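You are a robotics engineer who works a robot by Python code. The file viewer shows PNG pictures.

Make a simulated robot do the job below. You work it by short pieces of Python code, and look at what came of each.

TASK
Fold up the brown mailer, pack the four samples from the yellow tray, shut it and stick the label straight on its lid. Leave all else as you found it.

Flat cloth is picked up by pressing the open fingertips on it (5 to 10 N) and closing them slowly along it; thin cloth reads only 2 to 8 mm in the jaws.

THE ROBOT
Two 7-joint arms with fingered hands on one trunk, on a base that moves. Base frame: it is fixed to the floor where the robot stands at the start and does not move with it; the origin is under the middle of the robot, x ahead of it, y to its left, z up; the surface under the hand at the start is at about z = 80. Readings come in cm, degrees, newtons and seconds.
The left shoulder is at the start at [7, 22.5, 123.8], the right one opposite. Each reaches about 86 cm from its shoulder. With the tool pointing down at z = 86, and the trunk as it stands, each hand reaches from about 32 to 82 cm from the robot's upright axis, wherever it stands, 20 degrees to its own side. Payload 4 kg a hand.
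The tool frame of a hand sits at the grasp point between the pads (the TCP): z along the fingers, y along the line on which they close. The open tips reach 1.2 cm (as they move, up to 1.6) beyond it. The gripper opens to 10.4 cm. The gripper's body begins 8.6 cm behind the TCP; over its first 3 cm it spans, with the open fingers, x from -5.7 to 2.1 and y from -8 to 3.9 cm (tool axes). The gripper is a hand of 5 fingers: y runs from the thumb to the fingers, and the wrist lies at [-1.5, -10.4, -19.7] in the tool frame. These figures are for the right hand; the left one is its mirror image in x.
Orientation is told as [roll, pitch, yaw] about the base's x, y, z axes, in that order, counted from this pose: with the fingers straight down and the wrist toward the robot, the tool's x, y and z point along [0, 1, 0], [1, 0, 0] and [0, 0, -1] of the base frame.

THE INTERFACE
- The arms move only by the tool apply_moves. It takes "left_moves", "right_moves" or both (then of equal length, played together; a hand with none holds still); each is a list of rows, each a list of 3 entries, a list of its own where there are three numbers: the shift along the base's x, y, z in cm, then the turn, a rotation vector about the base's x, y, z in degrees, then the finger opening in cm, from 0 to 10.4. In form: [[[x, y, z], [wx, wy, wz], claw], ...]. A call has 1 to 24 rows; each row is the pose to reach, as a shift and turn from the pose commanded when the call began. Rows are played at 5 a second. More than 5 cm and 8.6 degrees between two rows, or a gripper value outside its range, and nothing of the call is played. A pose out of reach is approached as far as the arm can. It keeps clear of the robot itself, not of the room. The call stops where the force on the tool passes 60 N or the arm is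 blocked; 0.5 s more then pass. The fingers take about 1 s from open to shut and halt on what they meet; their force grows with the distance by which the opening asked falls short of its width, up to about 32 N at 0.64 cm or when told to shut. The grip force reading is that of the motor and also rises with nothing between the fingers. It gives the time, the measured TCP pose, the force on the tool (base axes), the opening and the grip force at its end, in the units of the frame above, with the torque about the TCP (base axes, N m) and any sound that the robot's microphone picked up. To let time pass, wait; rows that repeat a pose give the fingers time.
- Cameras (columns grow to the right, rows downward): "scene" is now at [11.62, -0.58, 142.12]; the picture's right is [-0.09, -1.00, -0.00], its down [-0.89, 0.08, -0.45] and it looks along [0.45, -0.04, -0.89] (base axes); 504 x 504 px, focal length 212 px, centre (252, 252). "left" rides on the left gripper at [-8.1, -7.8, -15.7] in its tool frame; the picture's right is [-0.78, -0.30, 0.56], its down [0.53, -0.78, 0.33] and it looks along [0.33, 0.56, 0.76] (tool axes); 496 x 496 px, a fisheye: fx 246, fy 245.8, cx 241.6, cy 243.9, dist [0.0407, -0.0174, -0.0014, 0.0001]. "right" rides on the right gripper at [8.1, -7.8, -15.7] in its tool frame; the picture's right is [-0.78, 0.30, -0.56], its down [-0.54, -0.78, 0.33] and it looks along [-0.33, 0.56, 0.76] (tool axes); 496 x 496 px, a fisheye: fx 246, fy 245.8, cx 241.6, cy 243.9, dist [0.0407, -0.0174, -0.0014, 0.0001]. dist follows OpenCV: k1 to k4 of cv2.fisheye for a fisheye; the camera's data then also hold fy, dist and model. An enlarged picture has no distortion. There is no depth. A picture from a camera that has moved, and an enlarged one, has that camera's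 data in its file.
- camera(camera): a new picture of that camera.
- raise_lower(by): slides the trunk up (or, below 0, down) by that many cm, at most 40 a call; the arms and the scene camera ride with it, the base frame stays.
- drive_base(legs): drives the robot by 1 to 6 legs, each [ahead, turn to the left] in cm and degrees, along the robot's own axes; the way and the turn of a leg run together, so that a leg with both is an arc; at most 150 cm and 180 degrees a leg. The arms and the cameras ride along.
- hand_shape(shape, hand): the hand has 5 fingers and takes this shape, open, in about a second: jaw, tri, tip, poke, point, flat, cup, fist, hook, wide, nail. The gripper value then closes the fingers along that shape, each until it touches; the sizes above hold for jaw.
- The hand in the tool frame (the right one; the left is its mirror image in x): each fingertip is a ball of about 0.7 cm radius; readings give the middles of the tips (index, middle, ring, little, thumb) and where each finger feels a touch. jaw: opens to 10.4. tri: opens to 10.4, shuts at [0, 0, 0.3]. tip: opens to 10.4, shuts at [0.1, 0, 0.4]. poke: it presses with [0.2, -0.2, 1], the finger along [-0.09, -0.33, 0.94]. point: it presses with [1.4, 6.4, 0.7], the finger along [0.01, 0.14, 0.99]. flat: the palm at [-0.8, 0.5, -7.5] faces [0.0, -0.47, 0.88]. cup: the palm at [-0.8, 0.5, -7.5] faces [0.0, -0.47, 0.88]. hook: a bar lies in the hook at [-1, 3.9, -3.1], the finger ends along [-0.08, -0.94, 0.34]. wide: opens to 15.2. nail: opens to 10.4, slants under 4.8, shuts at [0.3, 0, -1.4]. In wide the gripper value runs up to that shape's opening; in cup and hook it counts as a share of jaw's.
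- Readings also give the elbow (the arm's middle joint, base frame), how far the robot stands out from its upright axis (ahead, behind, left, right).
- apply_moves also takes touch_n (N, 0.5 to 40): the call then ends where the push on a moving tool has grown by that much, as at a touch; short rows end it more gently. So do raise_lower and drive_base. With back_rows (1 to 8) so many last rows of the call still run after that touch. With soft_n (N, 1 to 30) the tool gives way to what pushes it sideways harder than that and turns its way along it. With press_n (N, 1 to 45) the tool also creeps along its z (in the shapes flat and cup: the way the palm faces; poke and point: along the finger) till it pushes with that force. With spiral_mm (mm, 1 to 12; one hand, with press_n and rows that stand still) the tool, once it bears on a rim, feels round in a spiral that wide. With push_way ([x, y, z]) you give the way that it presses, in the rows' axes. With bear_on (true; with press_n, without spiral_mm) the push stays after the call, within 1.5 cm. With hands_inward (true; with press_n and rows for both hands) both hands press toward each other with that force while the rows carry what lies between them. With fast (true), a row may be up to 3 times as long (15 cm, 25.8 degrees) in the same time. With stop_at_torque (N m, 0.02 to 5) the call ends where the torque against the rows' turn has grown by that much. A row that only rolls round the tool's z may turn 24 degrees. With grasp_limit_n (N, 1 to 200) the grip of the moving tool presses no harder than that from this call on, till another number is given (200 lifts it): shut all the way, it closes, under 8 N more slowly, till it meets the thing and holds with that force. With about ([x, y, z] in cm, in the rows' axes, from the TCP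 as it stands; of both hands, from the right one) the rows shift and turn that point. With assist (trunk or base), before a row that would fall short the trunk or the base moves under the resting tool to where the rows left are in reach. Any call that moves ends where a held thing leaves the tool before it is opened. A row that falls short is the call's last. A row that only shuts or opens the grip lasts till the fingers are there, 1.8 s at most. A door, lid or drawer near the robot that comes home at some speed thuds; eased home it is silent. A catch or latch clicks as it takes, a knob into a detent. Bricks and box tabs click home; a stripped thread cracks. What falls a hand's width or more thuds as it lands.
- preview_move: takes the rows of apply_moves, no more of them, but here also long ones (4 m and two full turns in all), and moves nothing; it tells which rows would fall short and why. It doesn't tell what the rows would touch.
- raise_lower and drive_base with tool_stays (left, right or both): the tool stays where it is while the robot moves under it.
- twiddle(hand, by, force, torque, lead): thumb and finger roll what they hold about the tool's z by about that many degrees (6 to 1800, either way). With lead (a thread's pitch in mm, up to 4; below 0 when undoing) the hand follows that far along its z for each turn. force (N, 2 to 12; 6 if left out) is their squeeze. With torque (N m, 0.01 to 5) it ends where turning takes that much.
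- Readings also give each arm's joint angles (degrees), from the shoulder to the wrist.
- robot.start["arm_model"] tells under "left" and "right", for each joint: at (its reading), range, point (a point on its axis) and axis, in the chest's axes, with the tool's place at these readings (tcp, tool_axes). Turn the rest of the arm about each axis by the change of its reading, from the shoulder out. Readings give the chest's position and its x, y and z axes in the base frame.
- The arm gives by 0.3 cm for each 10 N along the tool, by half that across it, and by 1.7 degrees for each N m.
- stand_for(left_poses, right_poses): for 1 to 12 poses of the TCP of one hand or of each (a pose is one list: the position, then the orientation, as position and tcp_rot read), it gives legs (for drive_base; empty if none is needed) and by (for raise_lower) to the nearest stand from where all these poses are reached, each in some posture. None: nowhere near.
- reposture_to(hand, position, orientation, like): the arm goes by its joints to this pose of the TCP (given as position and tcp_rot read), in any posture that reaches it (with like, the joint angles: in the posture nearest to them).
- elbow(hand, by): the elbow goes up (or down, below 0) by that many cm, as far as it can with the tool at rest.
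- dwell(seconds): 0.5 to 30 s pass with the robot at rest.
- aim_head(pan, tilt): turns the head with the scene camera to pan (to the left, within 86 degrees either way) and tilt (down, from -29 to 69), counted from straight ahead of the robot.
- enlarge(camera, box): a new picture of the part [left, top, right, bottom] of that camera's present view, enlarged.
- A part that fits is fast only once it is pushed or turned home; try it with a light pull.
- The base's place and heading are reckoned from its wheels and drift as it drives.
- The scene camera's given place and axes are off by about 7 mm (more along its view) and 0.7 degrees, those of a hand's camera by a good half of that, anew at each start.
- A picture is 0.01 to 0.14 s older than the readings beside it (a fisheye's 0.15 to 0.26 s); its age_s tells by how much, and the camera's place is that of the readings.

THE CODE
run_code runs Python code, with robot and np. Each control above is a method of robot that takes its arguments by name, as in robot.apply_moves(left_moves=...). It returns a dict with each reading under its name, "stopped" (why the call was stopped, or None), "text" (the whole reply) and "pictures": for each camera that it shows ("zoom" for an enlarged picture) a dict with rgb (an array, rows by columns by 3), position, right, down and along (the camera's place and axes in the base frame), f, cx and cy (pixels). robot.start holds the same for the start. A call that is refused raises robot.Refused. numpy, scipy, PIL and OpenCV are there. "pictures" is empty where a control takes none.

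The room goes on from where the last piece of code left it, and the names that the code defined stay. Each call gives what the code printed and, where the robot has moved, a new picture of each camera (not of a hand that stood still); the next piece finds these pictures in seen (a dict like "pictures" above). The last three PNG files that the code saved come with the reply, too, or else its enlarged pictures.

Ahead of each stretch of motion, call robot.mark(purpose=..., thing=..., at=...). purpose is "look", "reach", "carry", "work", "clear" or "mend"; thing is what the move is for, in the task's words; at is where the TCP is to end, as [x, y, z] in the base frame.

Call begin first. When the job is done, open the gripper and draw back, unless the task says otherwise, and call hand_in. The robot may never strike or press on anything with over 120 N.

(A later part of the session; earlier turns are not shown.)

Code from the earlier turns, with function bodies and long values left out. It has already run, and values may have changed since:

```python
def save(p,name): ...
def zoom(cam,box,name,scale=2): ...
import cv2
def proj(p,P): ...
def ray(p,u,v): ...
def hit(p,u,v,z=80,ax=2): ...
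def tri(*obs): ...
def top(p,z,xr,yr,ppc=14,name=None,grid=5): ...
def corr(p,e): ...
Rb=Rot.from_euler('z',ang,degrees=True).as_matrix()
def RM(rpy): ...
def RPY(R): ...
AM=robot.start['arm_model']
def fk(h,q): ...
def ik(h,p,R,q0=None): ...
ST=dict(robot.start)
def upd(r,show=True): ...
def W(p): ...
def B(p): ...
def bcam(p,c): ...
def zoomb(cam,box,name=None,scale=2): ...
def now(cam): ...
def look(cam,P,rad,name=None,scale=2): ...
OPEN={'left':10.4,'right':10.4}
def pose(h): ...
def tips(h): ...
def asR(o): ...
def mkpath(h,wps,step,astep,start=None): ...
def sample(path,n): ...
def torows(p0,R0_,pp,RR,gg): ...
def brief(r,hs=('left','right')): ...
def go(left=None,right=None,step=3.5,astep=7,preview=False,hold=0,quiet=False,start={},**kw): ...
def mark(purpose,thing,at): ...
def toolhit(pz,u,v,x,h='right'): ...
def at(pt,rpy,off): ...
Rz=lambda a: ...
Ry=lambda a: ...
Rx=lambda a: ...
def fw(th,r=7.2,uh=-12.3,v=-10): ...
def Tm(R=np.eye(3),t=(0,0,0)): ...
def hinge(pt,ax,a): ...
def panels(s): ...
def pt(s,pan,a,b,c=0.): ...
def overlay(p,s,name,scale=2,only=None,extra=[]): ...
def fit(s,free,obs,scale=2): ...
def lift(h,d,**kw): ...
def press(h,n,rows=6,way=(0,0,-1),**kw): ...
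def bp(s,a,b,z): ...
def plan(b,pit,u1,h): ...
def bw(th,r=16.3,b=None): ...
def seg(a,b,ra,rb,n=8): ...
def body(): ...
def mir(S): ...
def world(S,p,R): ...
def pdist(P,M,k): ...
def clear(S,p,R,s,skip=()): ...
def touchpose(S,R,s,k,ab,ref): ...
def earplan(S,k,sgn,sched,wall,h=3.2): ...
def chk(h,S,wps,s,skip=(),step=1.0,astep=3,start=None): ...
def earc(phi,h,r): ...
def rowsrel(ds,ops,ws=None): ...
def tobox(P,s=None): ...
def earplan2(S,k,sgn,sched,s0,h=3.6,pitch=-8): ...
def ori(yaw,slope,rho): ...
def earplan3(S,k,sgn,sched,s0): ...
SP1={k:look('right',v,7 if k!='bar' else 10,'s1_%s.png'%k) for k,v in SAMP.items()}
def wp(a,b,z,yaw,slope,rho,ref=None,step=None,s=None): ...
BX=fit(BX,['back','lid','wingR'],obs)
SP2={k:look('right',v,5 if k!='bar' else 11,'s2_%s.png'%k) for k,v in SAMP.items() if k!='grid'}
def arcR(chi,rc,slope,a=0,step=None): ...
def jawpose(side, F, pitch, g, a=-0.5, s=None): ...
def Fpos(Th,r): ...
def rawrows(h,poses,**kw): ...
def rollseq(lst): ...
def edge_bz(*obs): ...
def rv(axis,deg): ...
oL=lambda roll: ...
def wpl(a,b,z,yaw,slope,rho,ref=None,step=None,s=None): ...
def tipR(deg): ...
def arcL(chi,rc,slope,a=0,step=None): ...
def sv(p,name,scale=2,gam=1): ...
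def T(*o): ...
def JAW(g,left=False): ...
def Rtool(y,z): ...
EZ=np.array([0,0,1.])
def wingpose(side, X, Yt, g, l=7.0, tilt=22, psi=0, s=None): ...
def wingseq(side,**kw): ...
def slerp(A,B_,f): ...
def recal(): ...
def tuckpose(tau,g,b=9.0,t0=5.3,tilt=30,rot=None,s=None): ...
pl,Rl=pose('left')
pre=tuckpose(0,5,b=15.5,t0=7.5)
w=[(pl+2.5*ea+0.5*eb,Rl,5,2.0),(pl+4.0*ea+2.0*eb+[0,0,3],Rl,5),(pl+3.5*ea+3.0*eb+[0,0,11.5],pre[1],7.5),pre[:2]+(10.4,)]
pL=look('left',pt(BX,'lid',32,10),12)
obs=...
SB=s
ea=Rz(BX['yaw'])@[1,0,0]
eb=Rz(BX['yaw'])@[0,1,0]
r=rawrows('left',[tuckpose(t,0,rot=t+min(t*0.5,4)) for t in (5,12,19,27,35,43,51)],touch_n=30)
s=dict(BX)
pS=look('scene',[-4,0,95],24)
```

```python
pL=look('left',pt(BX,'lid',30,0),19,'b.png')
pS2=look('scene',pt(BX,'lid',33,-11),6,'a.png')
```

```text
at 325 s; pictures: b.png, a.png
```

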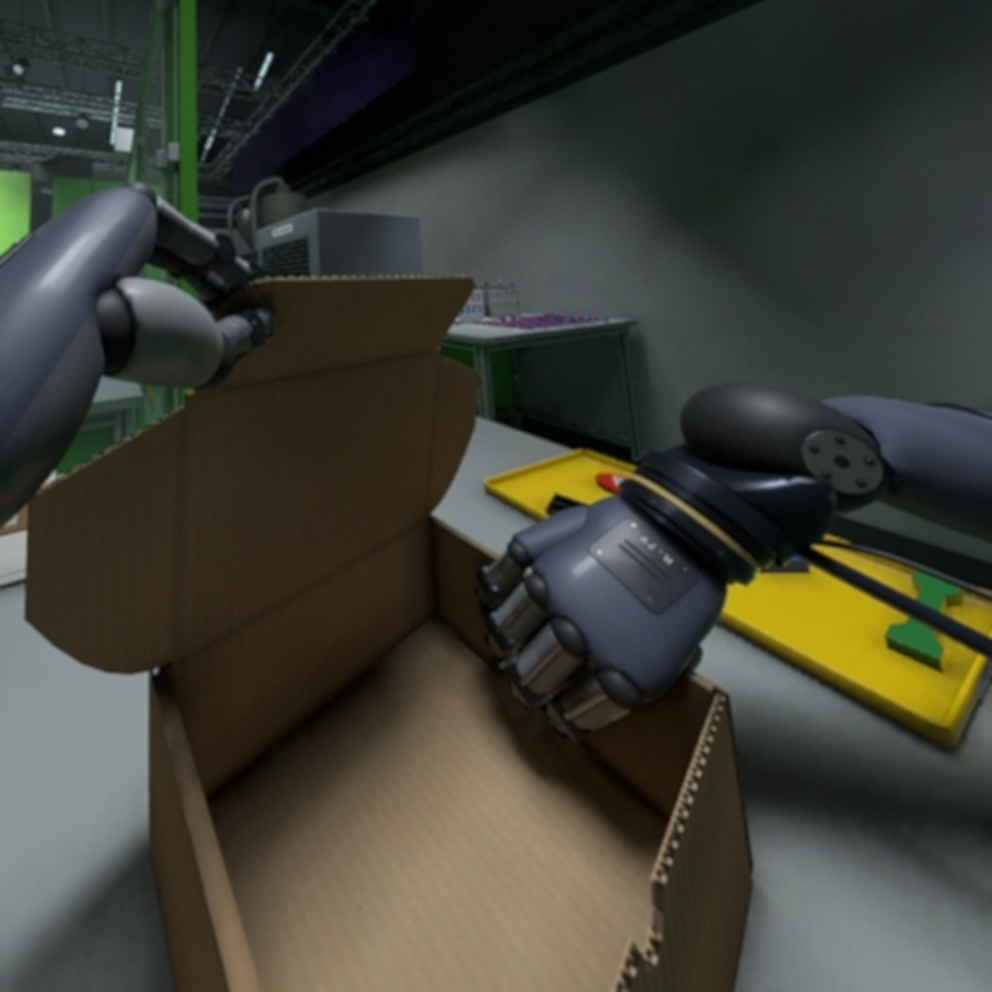

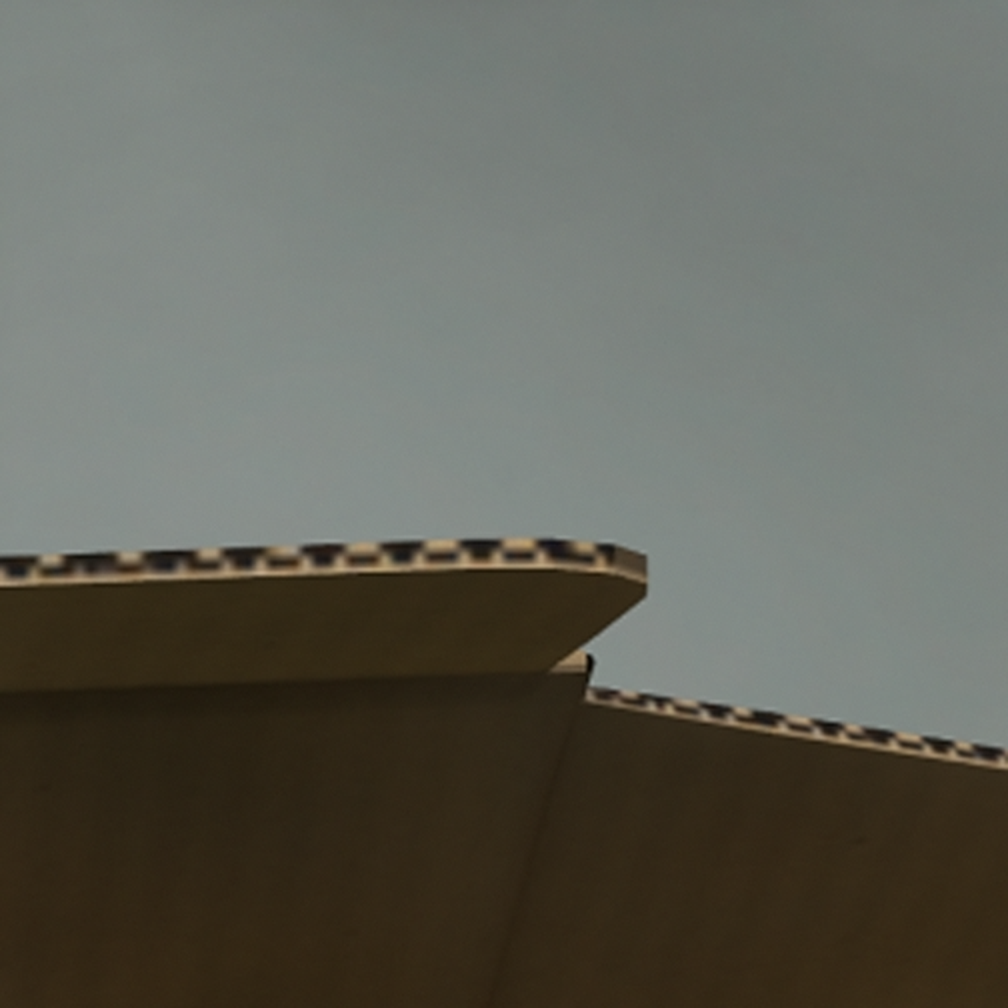

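```python
obs=[(pS2,'lid',32.65,-11.8,590,663),(pS2,'tuck',40.2,-9.4,555,553),(pS,'wingR',29.25,-19.1,927,350),(pS,'lid',16.5,11.8,299,508),(pS,'lid',16.5,-11.8,735,491),(pL,'lid',32.65,11.8,188,392),(pL,'lid',32.65,-11.8,441,345),(pL,'tuck',40.2,-9.4,470,277),(pL,'wingL',29.25,19.1,28,497)]
s=dict(BX); s.update(tuck=35,lid=3)
s=fit(s,['z','back','lid','tuck'],obs); overlay(pL,s,'b.png')
pl,Rl=pose('left'); M=panels(s); print('pinch in tuck',np.linalg.inv(M['tuck'])@np.r_[pl+Rl@[0,0,0.35],1]); SB=s
c=pt(s,'lid',32.65,9); F=-np.array(ST['left_ft_force'])@Rb; Tq=-np.array(ST['left_ft_torque'])@Rb
print('torque about tuck crease',-(np.cross((pl-c)/100,F)+Tq)@eb,'about lid hinge',-(np.cross((pl-pt(s,'lid',16.5,9))/100,F)+Tq)@eb)
```

```text
{'z': -0.13, 'back': 92.14, 'lid': 6.65, 'tuck': 25.82} res cm [0.17 0.54 0.09 0.05 0.14 0.28 0.17 0.1  0.87]
pinch in tuck [37.57  9.17 -0.41  1.  ]
torque about tuck crease 0.2658497338818441 about lid hinge 0.12721418390548578
at 325 s; pictures: b.png
```

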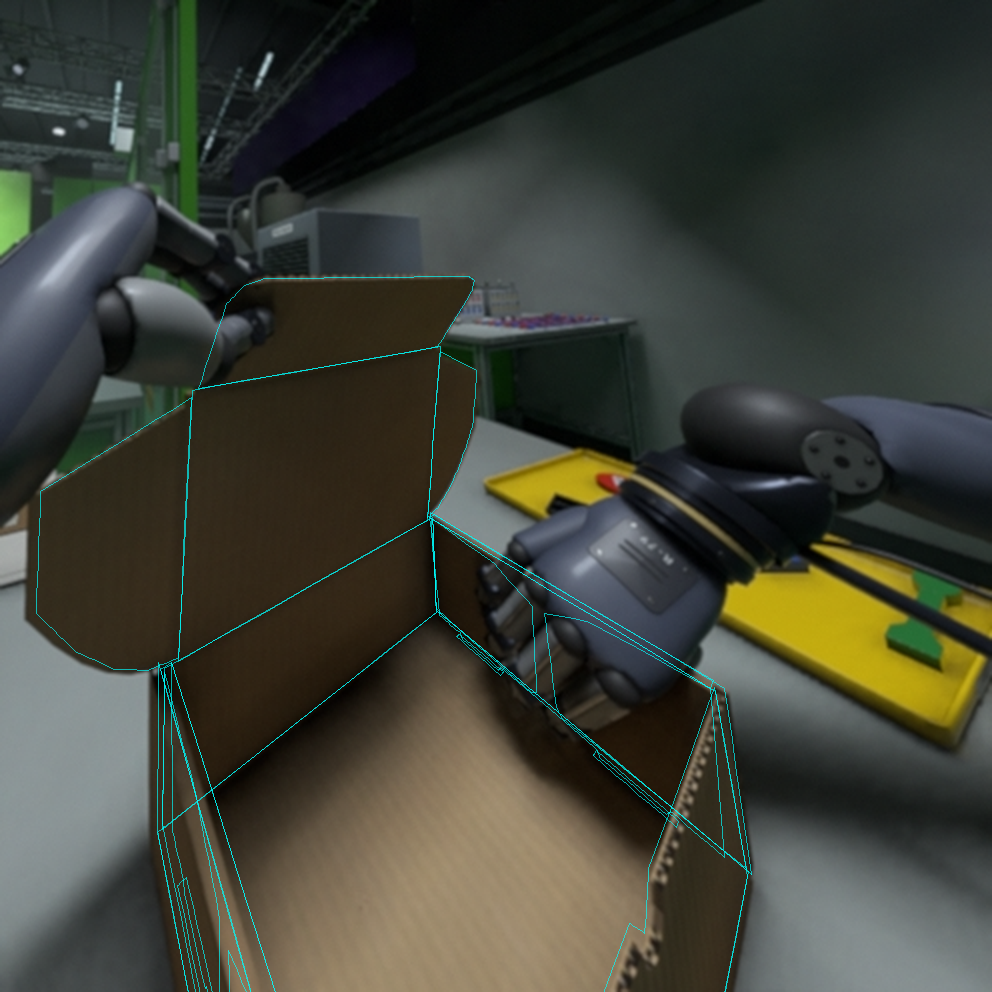

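```python
BX.update(z=-0.05)
r=rawrows('left',[tuckpose(t,0,t0=4.9,rot=ro) for t,ro in ((55,56),(62,62),(70,70),(78,78),(86,85),(94,92),(101,97))],touch_n=25); brief(r)
s=dict(BX); s['tuck']=100
pS=look('scene',[-4,0,95],24); overlay(pS,s,'a.png')
pL=look('left',pt(BX,'lid',30,0),19); overlay(pL,s,'b.png')
```

```text
t 327.6 stopped: None
  left [ -5.28   8.82 102.72] [ 119.2  -81.7 -171.6] F [-1.06  2.41  3.9 ] T [-0.07 -0.04 -0.01] w 0.01 gf 28.1 q [ -2.  47. -30. 101.  15.  61.  22.]
  right [ -5.29 -12.52  81.51] [-28.4  -1.8  91.3] F [-3.87 -0.62 26.1 ] T [-0.42  0.34 -0.04] w 0.59 gf 26.3 q [ 15.  36. -48. 114.  43. -49. -51.]
  | left_touch: [[-0.72, -0.08, 0.45], [0.75, 0.23, 0.49], -, -, [0.1, -0.28, 0.25]]
  | right_still pressing with: 28
  | right_touch: [[0.52, 0.29, 0.51], [-1.14, 0.32, 0.31], [-2.82, 0.41, 0.04], [-4.46, 0.61, -1.14], [-0.17, -0.79, 0.19]]
  | left joints allow a turn about the tool's z of: [210.0, -80.0]
at 328 s; pictures: scene, left, a.png, b.png
```

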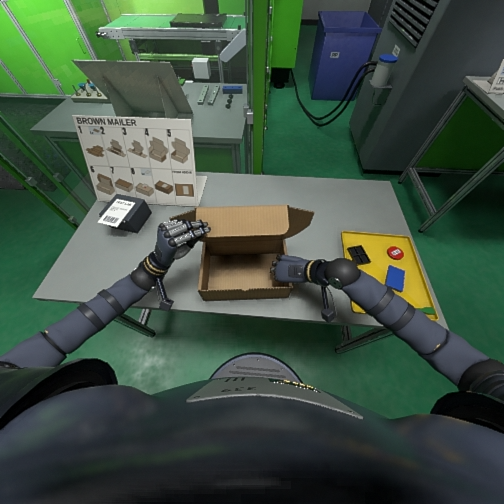

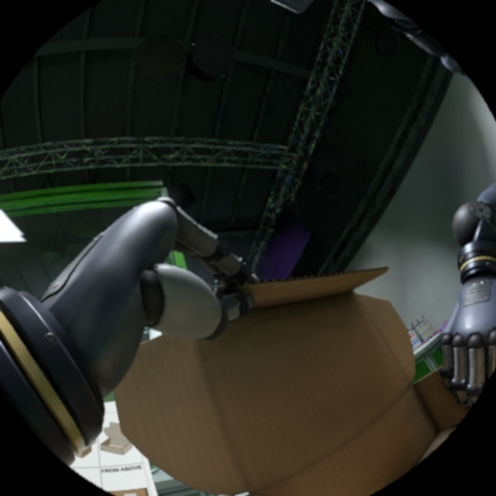

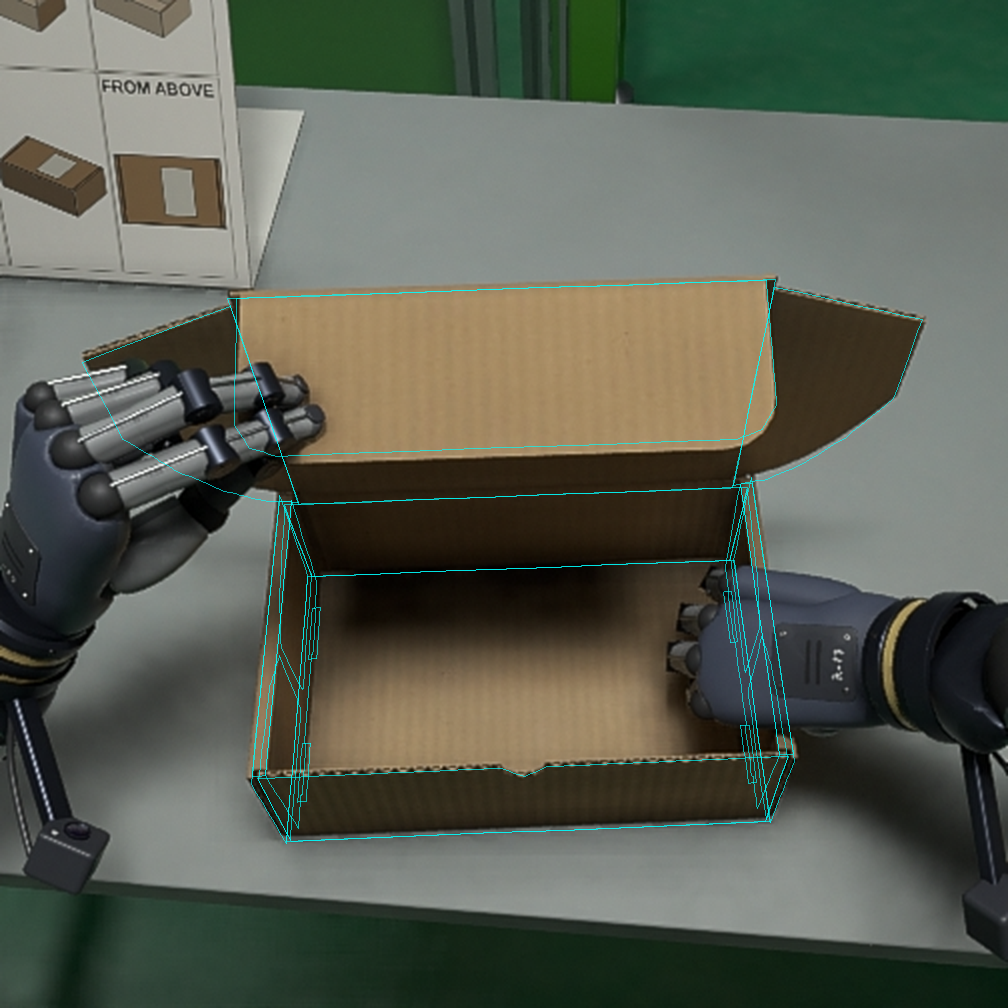

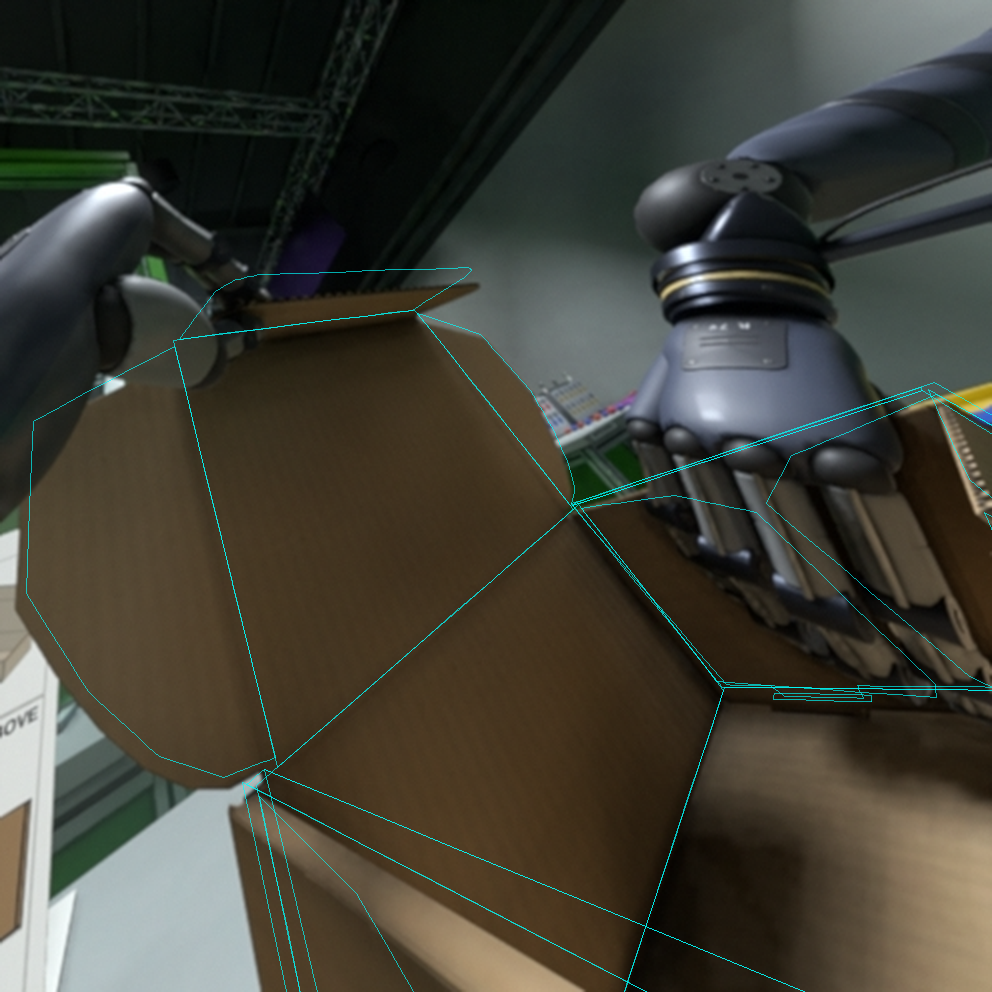

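```python
def wingpinch(side,th,phi,psi,tilt,g,l0=11.3,w0=5.4,s=None,dz=0,db=0):
    s=dict(s or BX); k='wingL' if side>0 else 'wingR'; s[k]=th
    if phi is not None: s['lid']=phi
    P=pt(s,k,16.5+l0,side*(11.8+w0)); o=side*eb; c_,s_=np.cos(np.radians(psi)),np.sin(np.radians(psi))
    R=Rtool(ea*c_+o*s_,(-o*c_+ea*s_)*np.cos(np.radians(tilt))-EZ*np.sin(np.radians(tilt)))
    return (at(P+dz*EZ+db*o,R,[0,0,0.35]),R,g)
BX.update(z=0,back=91.5,lid=0)
park=wingpinch(1,0,None,5,25,5,w0=11.5,l0=12)
w=[tuckpose(t,0,t0=4.9,rot=ro) for t,ro in ((90,89),(80,80),(70,70),(62,62))]+[tuckpose(55,3.5,t0=4.9)+(1.0,),tuckpose(52,4.5,t0=5.3,b=14.5,rot=45),(bp(BX,6.5,21.5,105.5),tuckpose(18,0)[1],5),park]
mark('clear','tuck flap of the mailer',park[0])
r=go(w,None,step=2.8,astep=7.5)
pS=look('scene',[-4,0,95],26,'a.png')
```

```text
t 331.2 stopped: None
  left [ -1.75  23.77 100.4 ] [-65.3   0.2  11.4] F [-0.6  -0.47 -0.2 ] T [-0.   -0.02 -0.01] w 4.94 gf 0.1 q [-68.  88.  36. 112.  16.  16. 129.]
  right [ -5.27 -12.53  81.51] [-28.4  -1.9  91.3] F [-2.96 -1.72 27.  ] T [-0.3   0.36  0.  ] w 0.59 gf 26.4 q [ 15.  36. -48. 114.  44. -49. -51.]
  | right_still pressing with: 28
  | right_touch: [[0.58, 0.25, 0.52], [-1.08, 0.33, 0.37], [-2.77, 0.36, 0.05], [-4.45, 0.52, -1.22], [-0.19, -0.83, 0.2]]
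  | left joints allow a turn about the tool's z of: [0.0, 0.0]
at 331 s; pictures: scene, left, a.png
```

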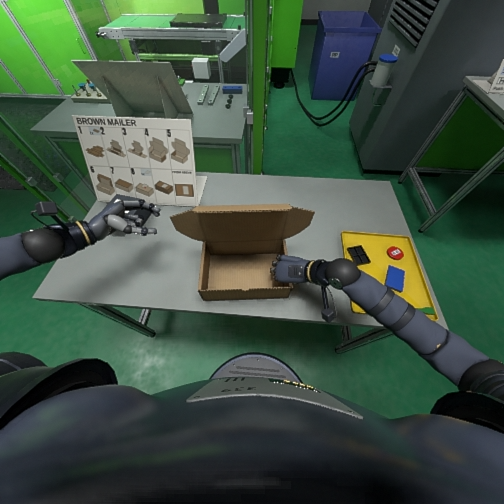

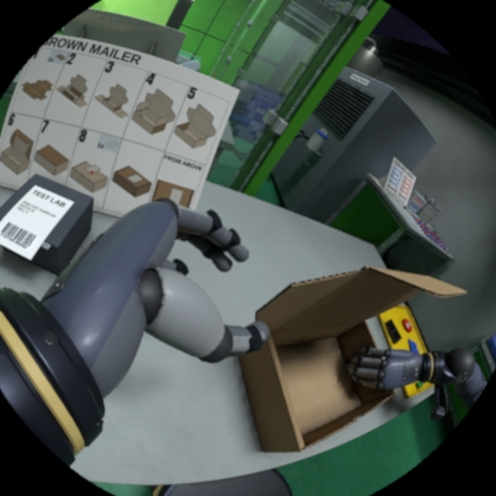

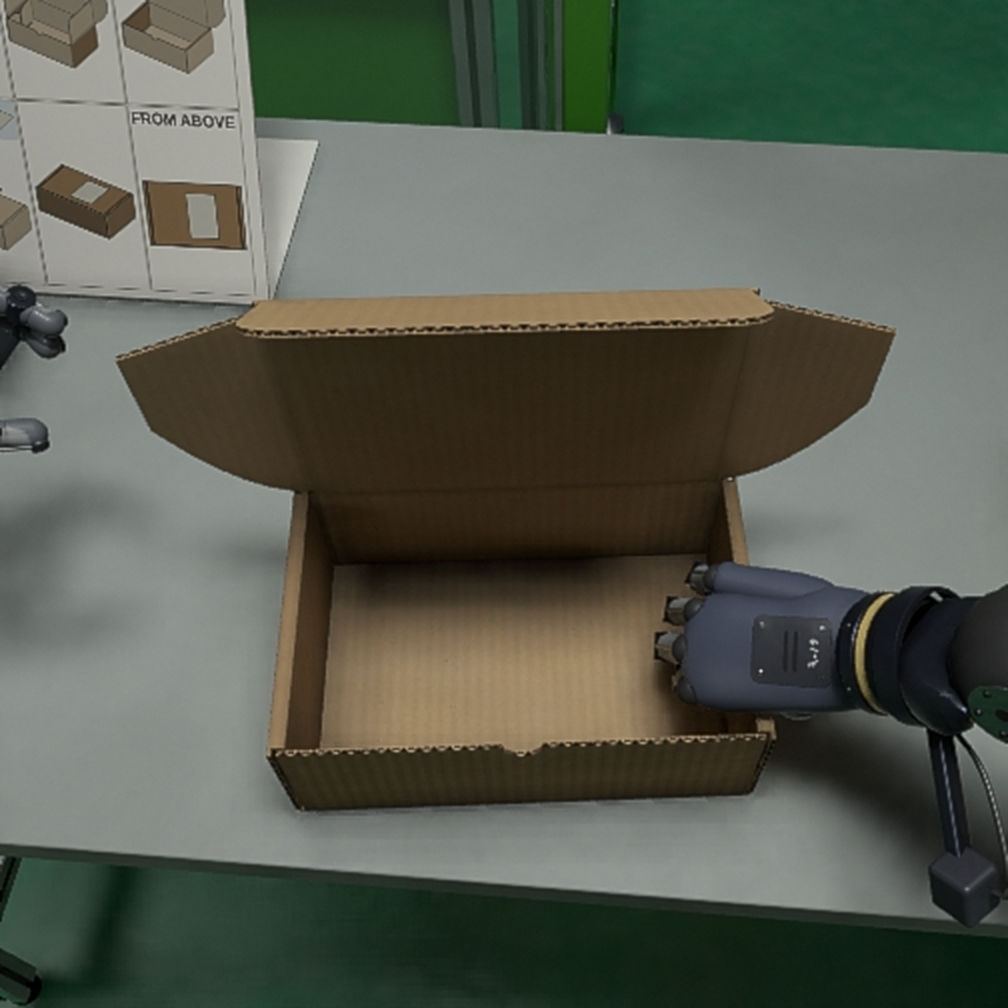

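```python
print(B(ST['left_elbow']),AM['left']['range'])
obs=[(pS,'floor',-8.28,12.85,299,808),(pS,'floor',-8.2,-12.85,753,793),(pS,'front',-16.5,12.6,273,751),(pS,'front',-16.5,-12.6,768,735),(pS,'lid',32.65,11.8,252,304),(pS,'lid',32.65,-11.8,759,290),(pS,'wingL',29.25,19.1,117,358),(pS,'wingL',23.4,19.1,149,429),(pS,'wingR',29.25,-19.1,894,329),(pS,'wingR',23.4,-19.1,868,403),(pS,'tuck',40.2,9.4,268,336),(pS,'tuck',40.2,-9.4,745,322)]
s=dict(BX); s['tuck']=55
s=fit(s,['x','y','yaw','back','lid','wingL','wingR','tuck'],obs); BX.update(s); ea=Rz(BX['yaw'])@[1,0,0]; eb=Rz(BX['yaw'])@[0,1,0]
zb=zoomb('left',[0,60,245,305],'a.png')
LB1=look('left',[12,47,87],9,'b.png')
LB2=look('scene',[12,47,87],9,'c.png')
```

```text
[-40.92  48.77 122.82] [[-66.0, 170.0], [-23.0, 147.0], [-147.0, 147.0], [2.0, 144.0], [-164.0, 164.0], [-115.0, 115.0], [-172.0, 172.0]]
{'x': -6.23, 'y': -0.66, 'yaw': 6.39, 'back': 91.96, 'lid': -0.46, 'wingL': 0.69, 'wingR': -2.61, 'tuck': 52.66} res cm [0.26 0.23 0.2  0.12 0.03 0.09 0.13 0.42 0.06 0.1  0.06 0.51]
at 331 s; pictures: a.png, b.png, c.png
```

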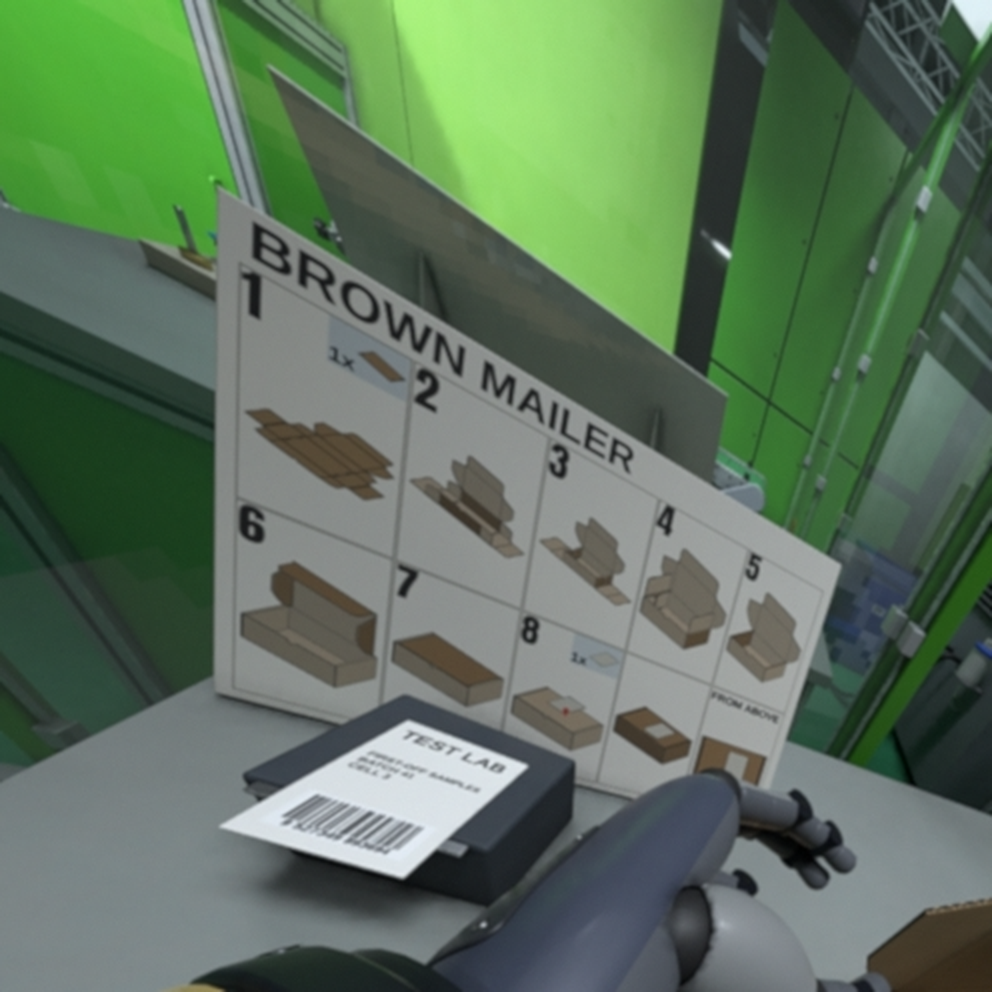

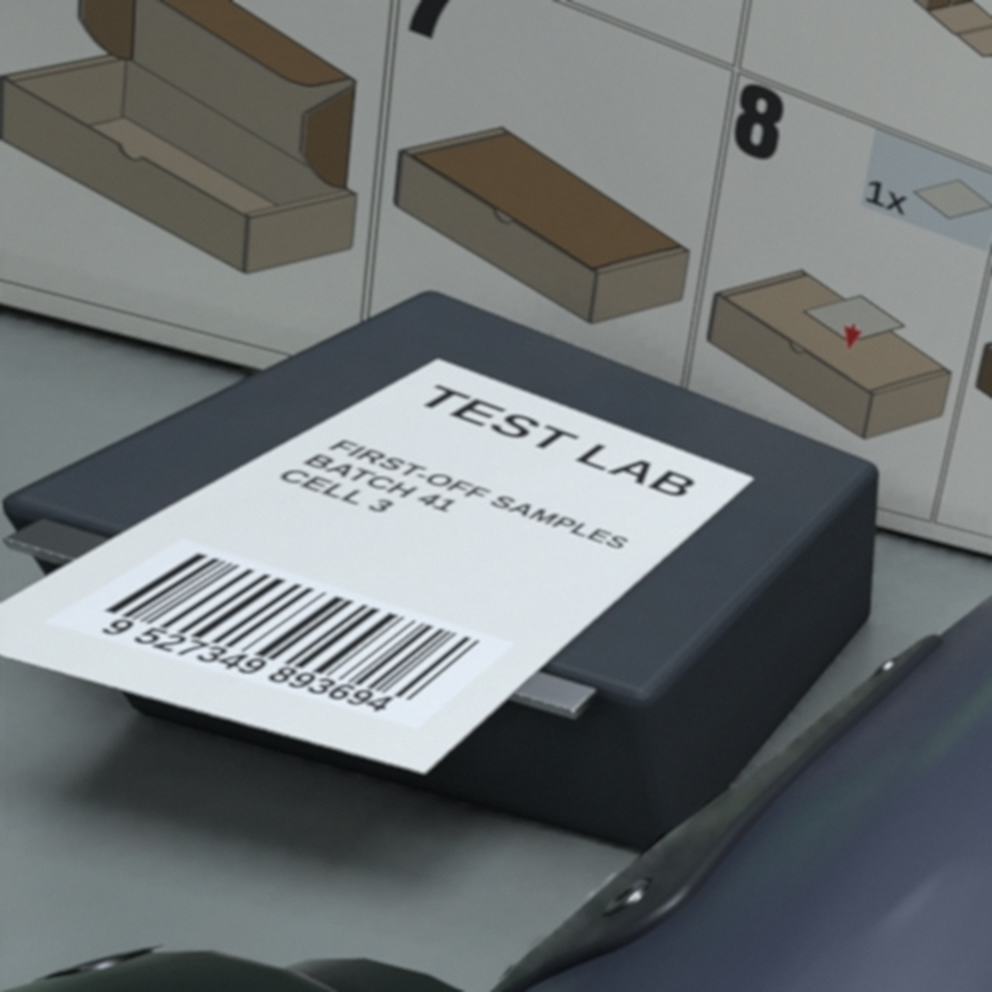

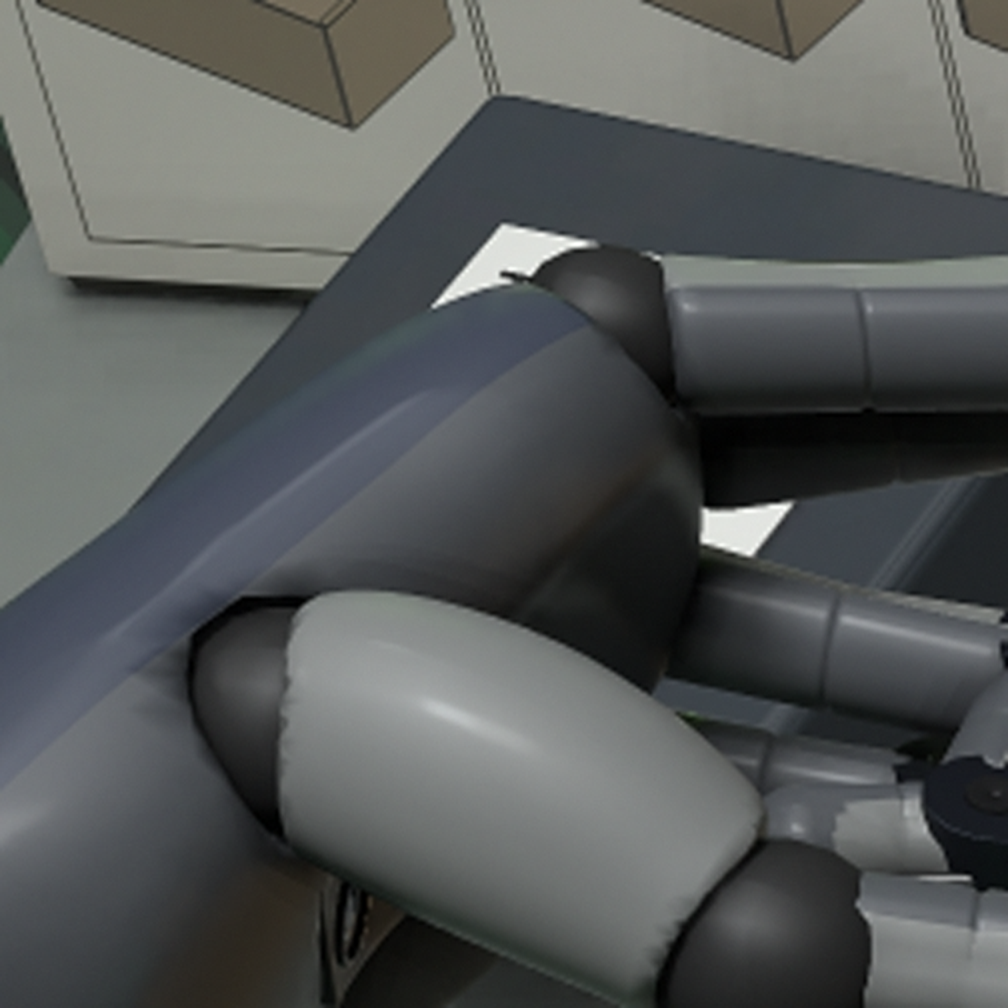

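```python
def TRI(g,left=False):
    f=g/10.4; S=[body()]
    for k,t,sg in [((0.9,2.4,-6.7),(0.78,0.7+5.1*f,0.4),1.7),((-0.9,2.6,-6.6),(-0.92,0.7+5.25*f,0.4),2.4)]:
        k=np.array(k);t=np.array(t); t[2]+=0.4*np.sin(np.pi*f); d=t-k; n=np.array([0,d[2],-d[1]]); n/=np.linalg.norm(n); x=np.linspace(0,1,10)[:,None]
        S.append(np.c_[k+d*x+n*sg*4*x*(1-x),np.linspace(.95,.7,10)])
    S+=[seg((-2.7,2.3,-6.8),(-2.7,2.4,-2.6),.95,.9,5),seg((-2.7,2.4,-2.6),(-2.6,-0.4,-3),.85,.8,4),seg((-4.4,1.5,-7.3),(-4.1,1.8,-3.8),.9,.85,4),seg((-4.1,1.8,-3.8),(-3.8,-0.6,-4),.8,.75,4)]
    t=[0,-0.8-5.2*f,0.3+0.4*np.sin(np.pi*f)]; m=[0.5,-3.2-1.6*f,-5.5]
    S+= [seg(t,m,.72,1.15),seg(m,[1,-3.3,-10],1.3,1.7)]
    S=np.vstack(S); return mir(S) if left else S
# object: half sizes along tool x and tool y, height
OBJ={'bar':(7.5,1.0,0.75,1.0),'step':(4.1,2.45,1.15,4.9),'grid':(2.55,3.43,1.2,6.85),'disc':(2.55,2.55,1.1,5.1)}
def outline(k,n=28):
    hx,hy=OBJ[k][:2]
    if k=='disc': t=np.linspace(0,2*np.pi,n,endpoint=False); return np.c_[hx*np.cos(t),hy*np.sin(t)]
    if k=='bar': c=[(7.5,1),(5.5,1),(4,.5),(0,.5),(-4,.5),(-5.5,1),(-7.5,1)]; c=np.array(c+[(x,-y) for x,y in c[::-1]]); 
    else: c=np.array([(hx,hy),(-hx,hy),(-hx,-hy),(hx,-hy)])
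    return np.vstack([np.linspace(p_,q_,6,endpoint=False) for p_,q_ in zip(c,np.roll(c,-1,0))])
def poly(k,a,b,yaw): R=RM([0,0,yaw]); return (outline(k)@R[:2,:2].T+[a,b]).astype(np.float32)
def pdst(Pn,Q): return min(-cv2.pointPolygonTest(Q,(float(x),float(y)),True) for x,y in Pn)
def wallclear(P,r):
    # box frame; walls up to z 88.6, lid behind all the way up
    da=8.05-np.abs(P[:,0]); db=12.05-np.abs(P[:,1]); dz=np.maximum(P[:,2]-88.6,0)
    d1=np.hypot(np.where(da<-0.3,-da-0.3,np.maximum(da,0)),dz); d1=np.where(P[:,0]>0,7.9-P[:,0],d1)
    d2=np.hypot(np.where(db<-1,-db-1,np.maximum(db,0)),dz)
    return (np.minimum(d1,d2)-r).min()
def score(order,X,verbose=False):
    placed=[]; m=[]
    for k,(a,b,yaw) in zip(order,X):
        pit=-12 if k=='bar' else 0
        R=RM([0,pit,yaw]); S=TRI(OBJ[k][3]+0.9); off=np.array([-2.0 if k=='bar' else 0,0,0.5]); p=np.array([a,b,81.1])+R@(off*[1,0,-1])
        P=p+S[:,:3]@R.T; r_=S[:,3]; Q=poly(k,a,b,yaw)
        c1=wallclear(P,r_)-0.2; c2=min(10.6-np.abs(Q[:,1]).max(),7.7-Q[:,0].max(),Q[:,0].min()+7.0); c3=9;c4=9
        low=P[:,2]-r_<81.6
        for Q2 in placed:
            c3=min(c3,pdst(Q,Q2),pdst(Q2,Q)); c4=min(c4,min(-cv2.pointPolygonTest(Q2,(float(x),float(y)),True)-rr for (x,y,_),rr in zip(P[low],r_[low]))+0.2)
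        if verbose: print(k,np.round([a,b,yaw],1),np.round([c1,c2,c3,c4],2))
        m+=[c1,c2,c3,c4]; placed.append(Q)
    return min(m)
from scipy.optimize import minimize
import itertools,time
rng=np.random.default_rng(0); best=[]
t0=time.time()
for order,X0 in [(['bar','step','grid','disc'],[(3.6,0,0),(-2,5.3,90),(-1.8,-0.5,0),(-2,-6,30)]),
                 (['bar','step','disc','grid'],[(3.6,0,0),(-2,5.3,90),(-2,-0.3,0),(-1.5,-5.8,10)]),
                 (['bar','grid','step','disc'],[(3.6,-1,0),(-1.2,7.3,0),(-2,0,90),(-2,-6,20)]),
                 (['bar','disc','grid','step'],[(3.6,-1,0),(-1.5,7.5,0),(-1.5,1.8,0),(-2,-5.5,90)]),
                 (['bar','disc','step','grid'],[(3.6,-1,0),(-1.5,7.5,0),(-2,0.5,90),(-1.5,-5.5,10)])]:
    X=np.array(X0,float); sc=score(order,X); sg=0.4
    for it in range(900):
        Y=X.copy(); i=rng.integers(4); Y[i]+=rng.normal(size=3)*[sg,sg,sg*14]
        if rng.random()<0.4: j=rng.integers(4); Y[j]+=rng.normal(size=3)*[sg,sg,sg*14]
        Y[:,2]=np.clip(Y[:,2],-25,100); s_=score(order,Y)
        if s_>=sc-1e-9: X,sc=Y,s_
        if it==500: sg=0.15
    print(order,round(sc,2)); score(order,X,True); best.append((sc,order,X))
print(time.time()-t0)
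```

```text
['bar', 'step', 'grid', 'disc'] 0.09
bar [ 3.6 -2.6 -9.7] [0.09 0.47 9.   9.  ]
step [-1.1  5.3 68.4] [0.93 1.14 0.68 3.89]
grid [ -2.5  -0.2 -23.5] [0.2  0.32 0.52 0.43]
disc [ -2.9  -5.7 -24.1] [0.1  1.56 0.14 0.16]
['bar', 'step', 'disc', 'grid'] -0.29
bar [ 3.1 -2.5  7.4] [-0.29  0.51  9.    9.  ]
step [-3.1  5.3 88.7] [ 0.23 -0.25  0.12  4.19]
disc [ -2.1   0.4 -25. ] [ 0.89  2.31 -0.08 -0.17]
grid [-0.4 -4.5  8.6] [ 1.21  2.83 -0.28 -0.22]
['bar', 'grid', 'step', 'disc'] 0.4
bar [  3.9  -2.  -19.4] [0.46 0.4  9.   9.  ]
grid [-0.4  7.5  0.2] [1.32 0.5  2.14 0.85]
step [-0.9 -0.2 69.9] [2.77 1.46 0.43 0.53]
disc [-2.7 -7.5 43.7] [0.47 0.59 0.8  0.41]
['bar', 'disc', 'grid', 'step'] 0.19
bar [  3.8  -2.8 -13.9] [0.19 0.24 9.   9.  ]
disc [ 0.5  7.7 27.1] [0.45 0.36 2.53 3.4 ]
grid [-1.9  2.7 -9.7] [0.38 1.26 0.25 0.46]
step [-2.1 -5.1 68.9] [1.78 0.19 0.25 0.46]
['bar', 'disc', 'step', 'grid'] 0.26
bar [  4.   -2.3 -19. ] [0.26 0.28 9.   9.  ]
disc [ -2.5   7.5 -17.1] [0.28 0.53 5.82 3.27]
step [-0.1  1.3 75.1] [2.01 2.31 0.32 0.32]
grid [-2.4 -6.1 40.8] [0.51 0.31 0.38 0.27]
19.302354097366333
at 331 s; pictures: none, as the robot has not moved
```

```python
LAY=dict(zip(best[2][1],best[2][2]))
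pr,Rr=pose('right')
hov=np.array([-13.4,-51.3,86.0]); Rb0=RM([0,0,1])
w=[(pr+[0,-0.3,9.6],slerp(Rr,Rb0,0.08),3.4),(np.array([-9,-25,94]),slerp(Rr,Rb0,0.45),6),(np.array([-12.5,-44,91]),slerp(Rr,Rb0,0.9),9),(hov+[0,0,1.5],Rb0,10.4)]
chk('right',JAW(5),w[1:],BX,start=w[0][:2])
mark('clear','right wall of the mailer',w[0][0])
r=rawrows('right',[(pr+[0,0,1.0],Rr,1.6),(pr+[0,0,2.2],Rr,2.7),(pr+[0,0,4.2],Rr,3.3)]); brief(r,['right'])
mark('reach','green bar sample',[-13.5,-51.3,81.6])
r=go(None,w,step=4.0,astep=7.5,quiet=True)
upd(robot.hand_shape(shape='tri',hand='right'),False); OPEN['right']=10.4; brief(r,['right']); print(ST['right_fingertips'])
pR=look('right',[-14,-50,81],8.5,'a.png')
pS=look('scene',[-5,-22,84],32,'b.png')
```

```text
[('inR', (2.2, [-5.9, -14.7, 91.8])), ('spR', (2.2, [-5.9, -14.7, 91.8])), ('sideR', (2.4, [-6.1, -15.1, 92.0])), ('lid', (3.6, [-5.4, -13.3, 91.3])), ('feR', (3.6, [-6.1, -15.1, 92.0]))]
t 332.3 stopped: None
  right [ -5.04 -12.75  84.47] [-28.   -1.8  91.3] F [ 0.62 -0.77 -0.3 ] T [ 0.01 -0.02 -0.01] w 3.13 gf 0.0 q [ 17.  37. -47. 118.  44. -53. -48.]
  | right joints allow a turn about the tool's z of: [70.0, -230.0]
t 335.8 stopped: None
  right [-13.24 -51.2   87.38] [0.1 0.  0.9] F [-0.9  -0.14  0.  ] T [-0.01  0.02  0.01] w 10.27 gf 0.1 q [-41.  46.  33. 123.  52. -57.   4.]
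  | right joints allow a turn about the tool's z of: [140.0, -200.0]
[[0.75, 5.8, 0.27], [-0.96, 5.87, 0.44], [-2.61, -0.73, -5.06], [-3.71, -0.93, -5.73], [0.03, -5.98, 0.23]]
at 337 s; pictures: scene, right, a.png, b.png
```

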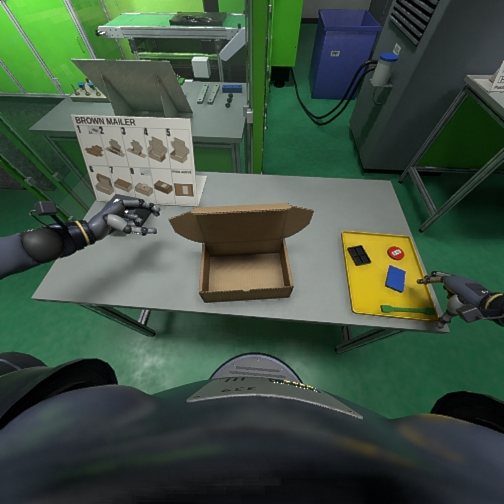

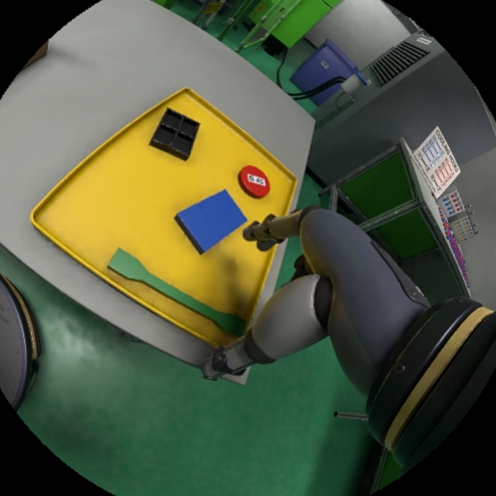

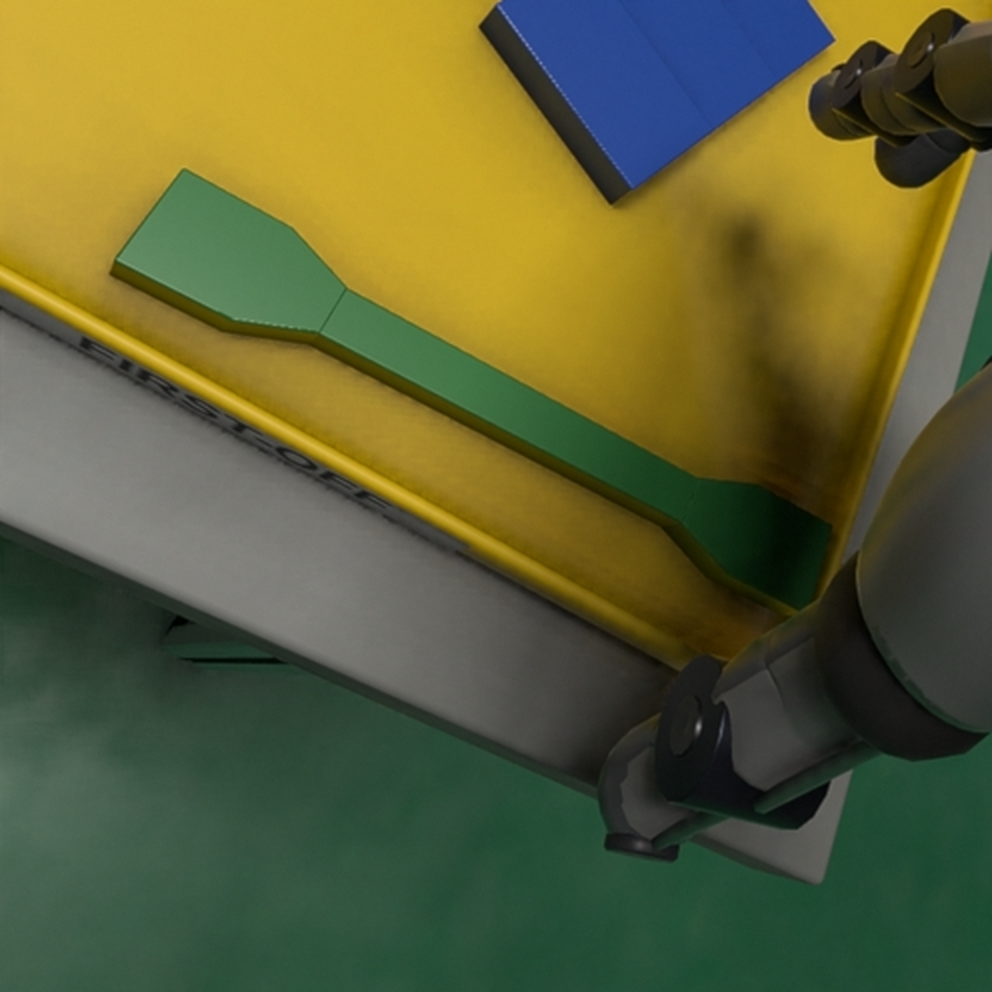

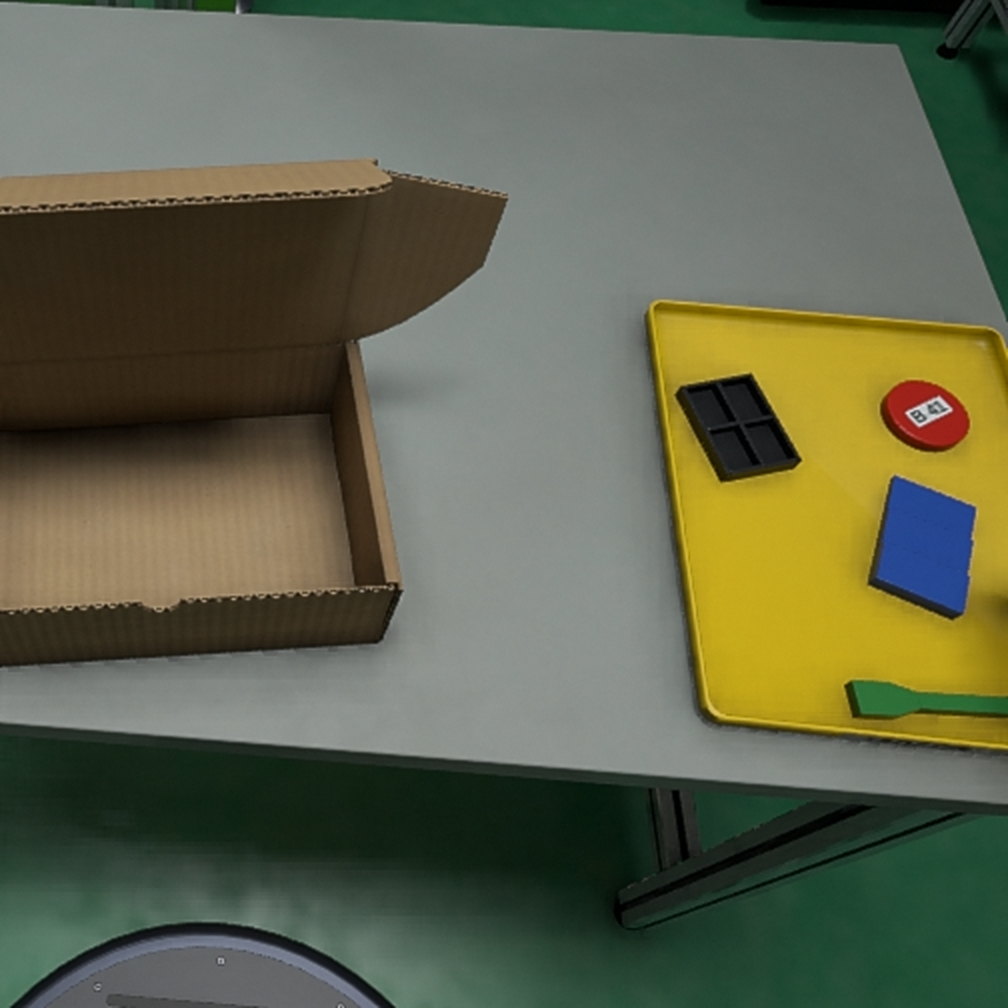

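```python
b,c_=SP1['bar'],SP2['bar']
print('L front',T((pR,116,260),(b,576,194),(c_,683,229)),'L back',T((pR,185,169),(b,648,212),(c_,717,248)))
print('neck L front',T((pR,321,333),(b,501,341),(c_,660,302)),'back',T((pR,346,288),(b,546,347),(c_,682,310)))
print('neck R back',T((pR,698,478),(b,166,972),(c_,578,577)),'R front',T((pR,676,521),(b,82,990),(c_,545,574)))
P=T((pR,116,260),(b,576,194),(c_,683,229))[0]; d=ray(pR,110/2,274/2); o=pR['position']; t=((P[:2]-o[:2])@d[:2])/(d[:2]@d[:2]); print('L front bottom',o+t*d)
a1,b1=SP1['step'],SP2['step']
print('step near-right top',T((pR,632,188),(a1,642,590),(b1,234,323)),'bot',T((pR,614,205),(a1,639,574),(b1,183,317)),'far-right',T((pR,835,41),(a1,857,760),(b1,622,792)))
def edge_uz(*obs):
    A=[];bb=[]
    for p_,u,v in obs:
        o=p_['position']; d=ray(p_,u/2,v/2); n=np.array([d[2],-d[0]]); n/=np.linalg.norm(n); A.append(n); bb.append(n@o[[0,2]])
    return np.linalg.lstsq(np.array(A),np.array(bb),rcond=None)[0]
for z in (81.3,81.6,81.9): print(z,'rim: now',hit(pR,560/2,580/2,z),hit(pR,300/2,438/2,z),'SP1',hit(b,100/2,703/2,z),hit(b,400/2,348/2,z),'SP2',hit(c_,480/2,515/2,z))
```

```text
L front (array([-14.88, -41.61,  80.97]), [0.39, 0.21, 0.34]) L back (array([-12.89, -41.57,  80.92]), [0.36, 0.2, 0.28])
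neck L front (array([-14.33, -45.16,  80.91]), [0.33, 0.2, 0.26]) back (array([-13.35, -45.11,  80.99]), [0.37, 0.23, 0.28])
neck R back (array([-13.19, -53.39,  81.04]), [0.38, 0.23, 0.27]) R front (array([-14.09, -53.47,  80.76]), [0.44, 0.28, 0.31])
L front bottom [-14.95 -41.38  78.81]
step near-right top (array([ -8.29, -49.2 ,  81.34]), [0.4, 0.23, 0.24]) bot (array([ -8.3 , -49.25,  80.23]), [0.38, 0.25, 0.21]) far-right (array([ -0.61, -52.58,  80.82]), [0.39, 0.22, 0.19])
81.3 rim: now [-16.68 -51.14  81.3 ] [-16.53 -45.65  81.3 ] SP1 [-16.32 -50.73  81.3 ] [-16.01 -45.73  81.3 ] SP2 [-16.19 -52.44  81.3 ]
81.6 rim: now [-16.74 -51.03  81.6 ] [-16.6  -45.61  81.6 ] SP1 [-16.27 -50.61  81.6 ] [-15.97 -45.69  81.6 ] SP2 [-16.22 -52.4   81.6 ]
81.9 rim: now [-16.8  -50.92  81.9 ] [-16.66 -45.58  81.9 ] SP1 [-16.22 -50.5   81.9 ] [-15.92 -45.65  81.9 ] SP2 [-16.25 -52.36  81.9 ]
at 337 s; pictures: none, as the robot has not moved
```

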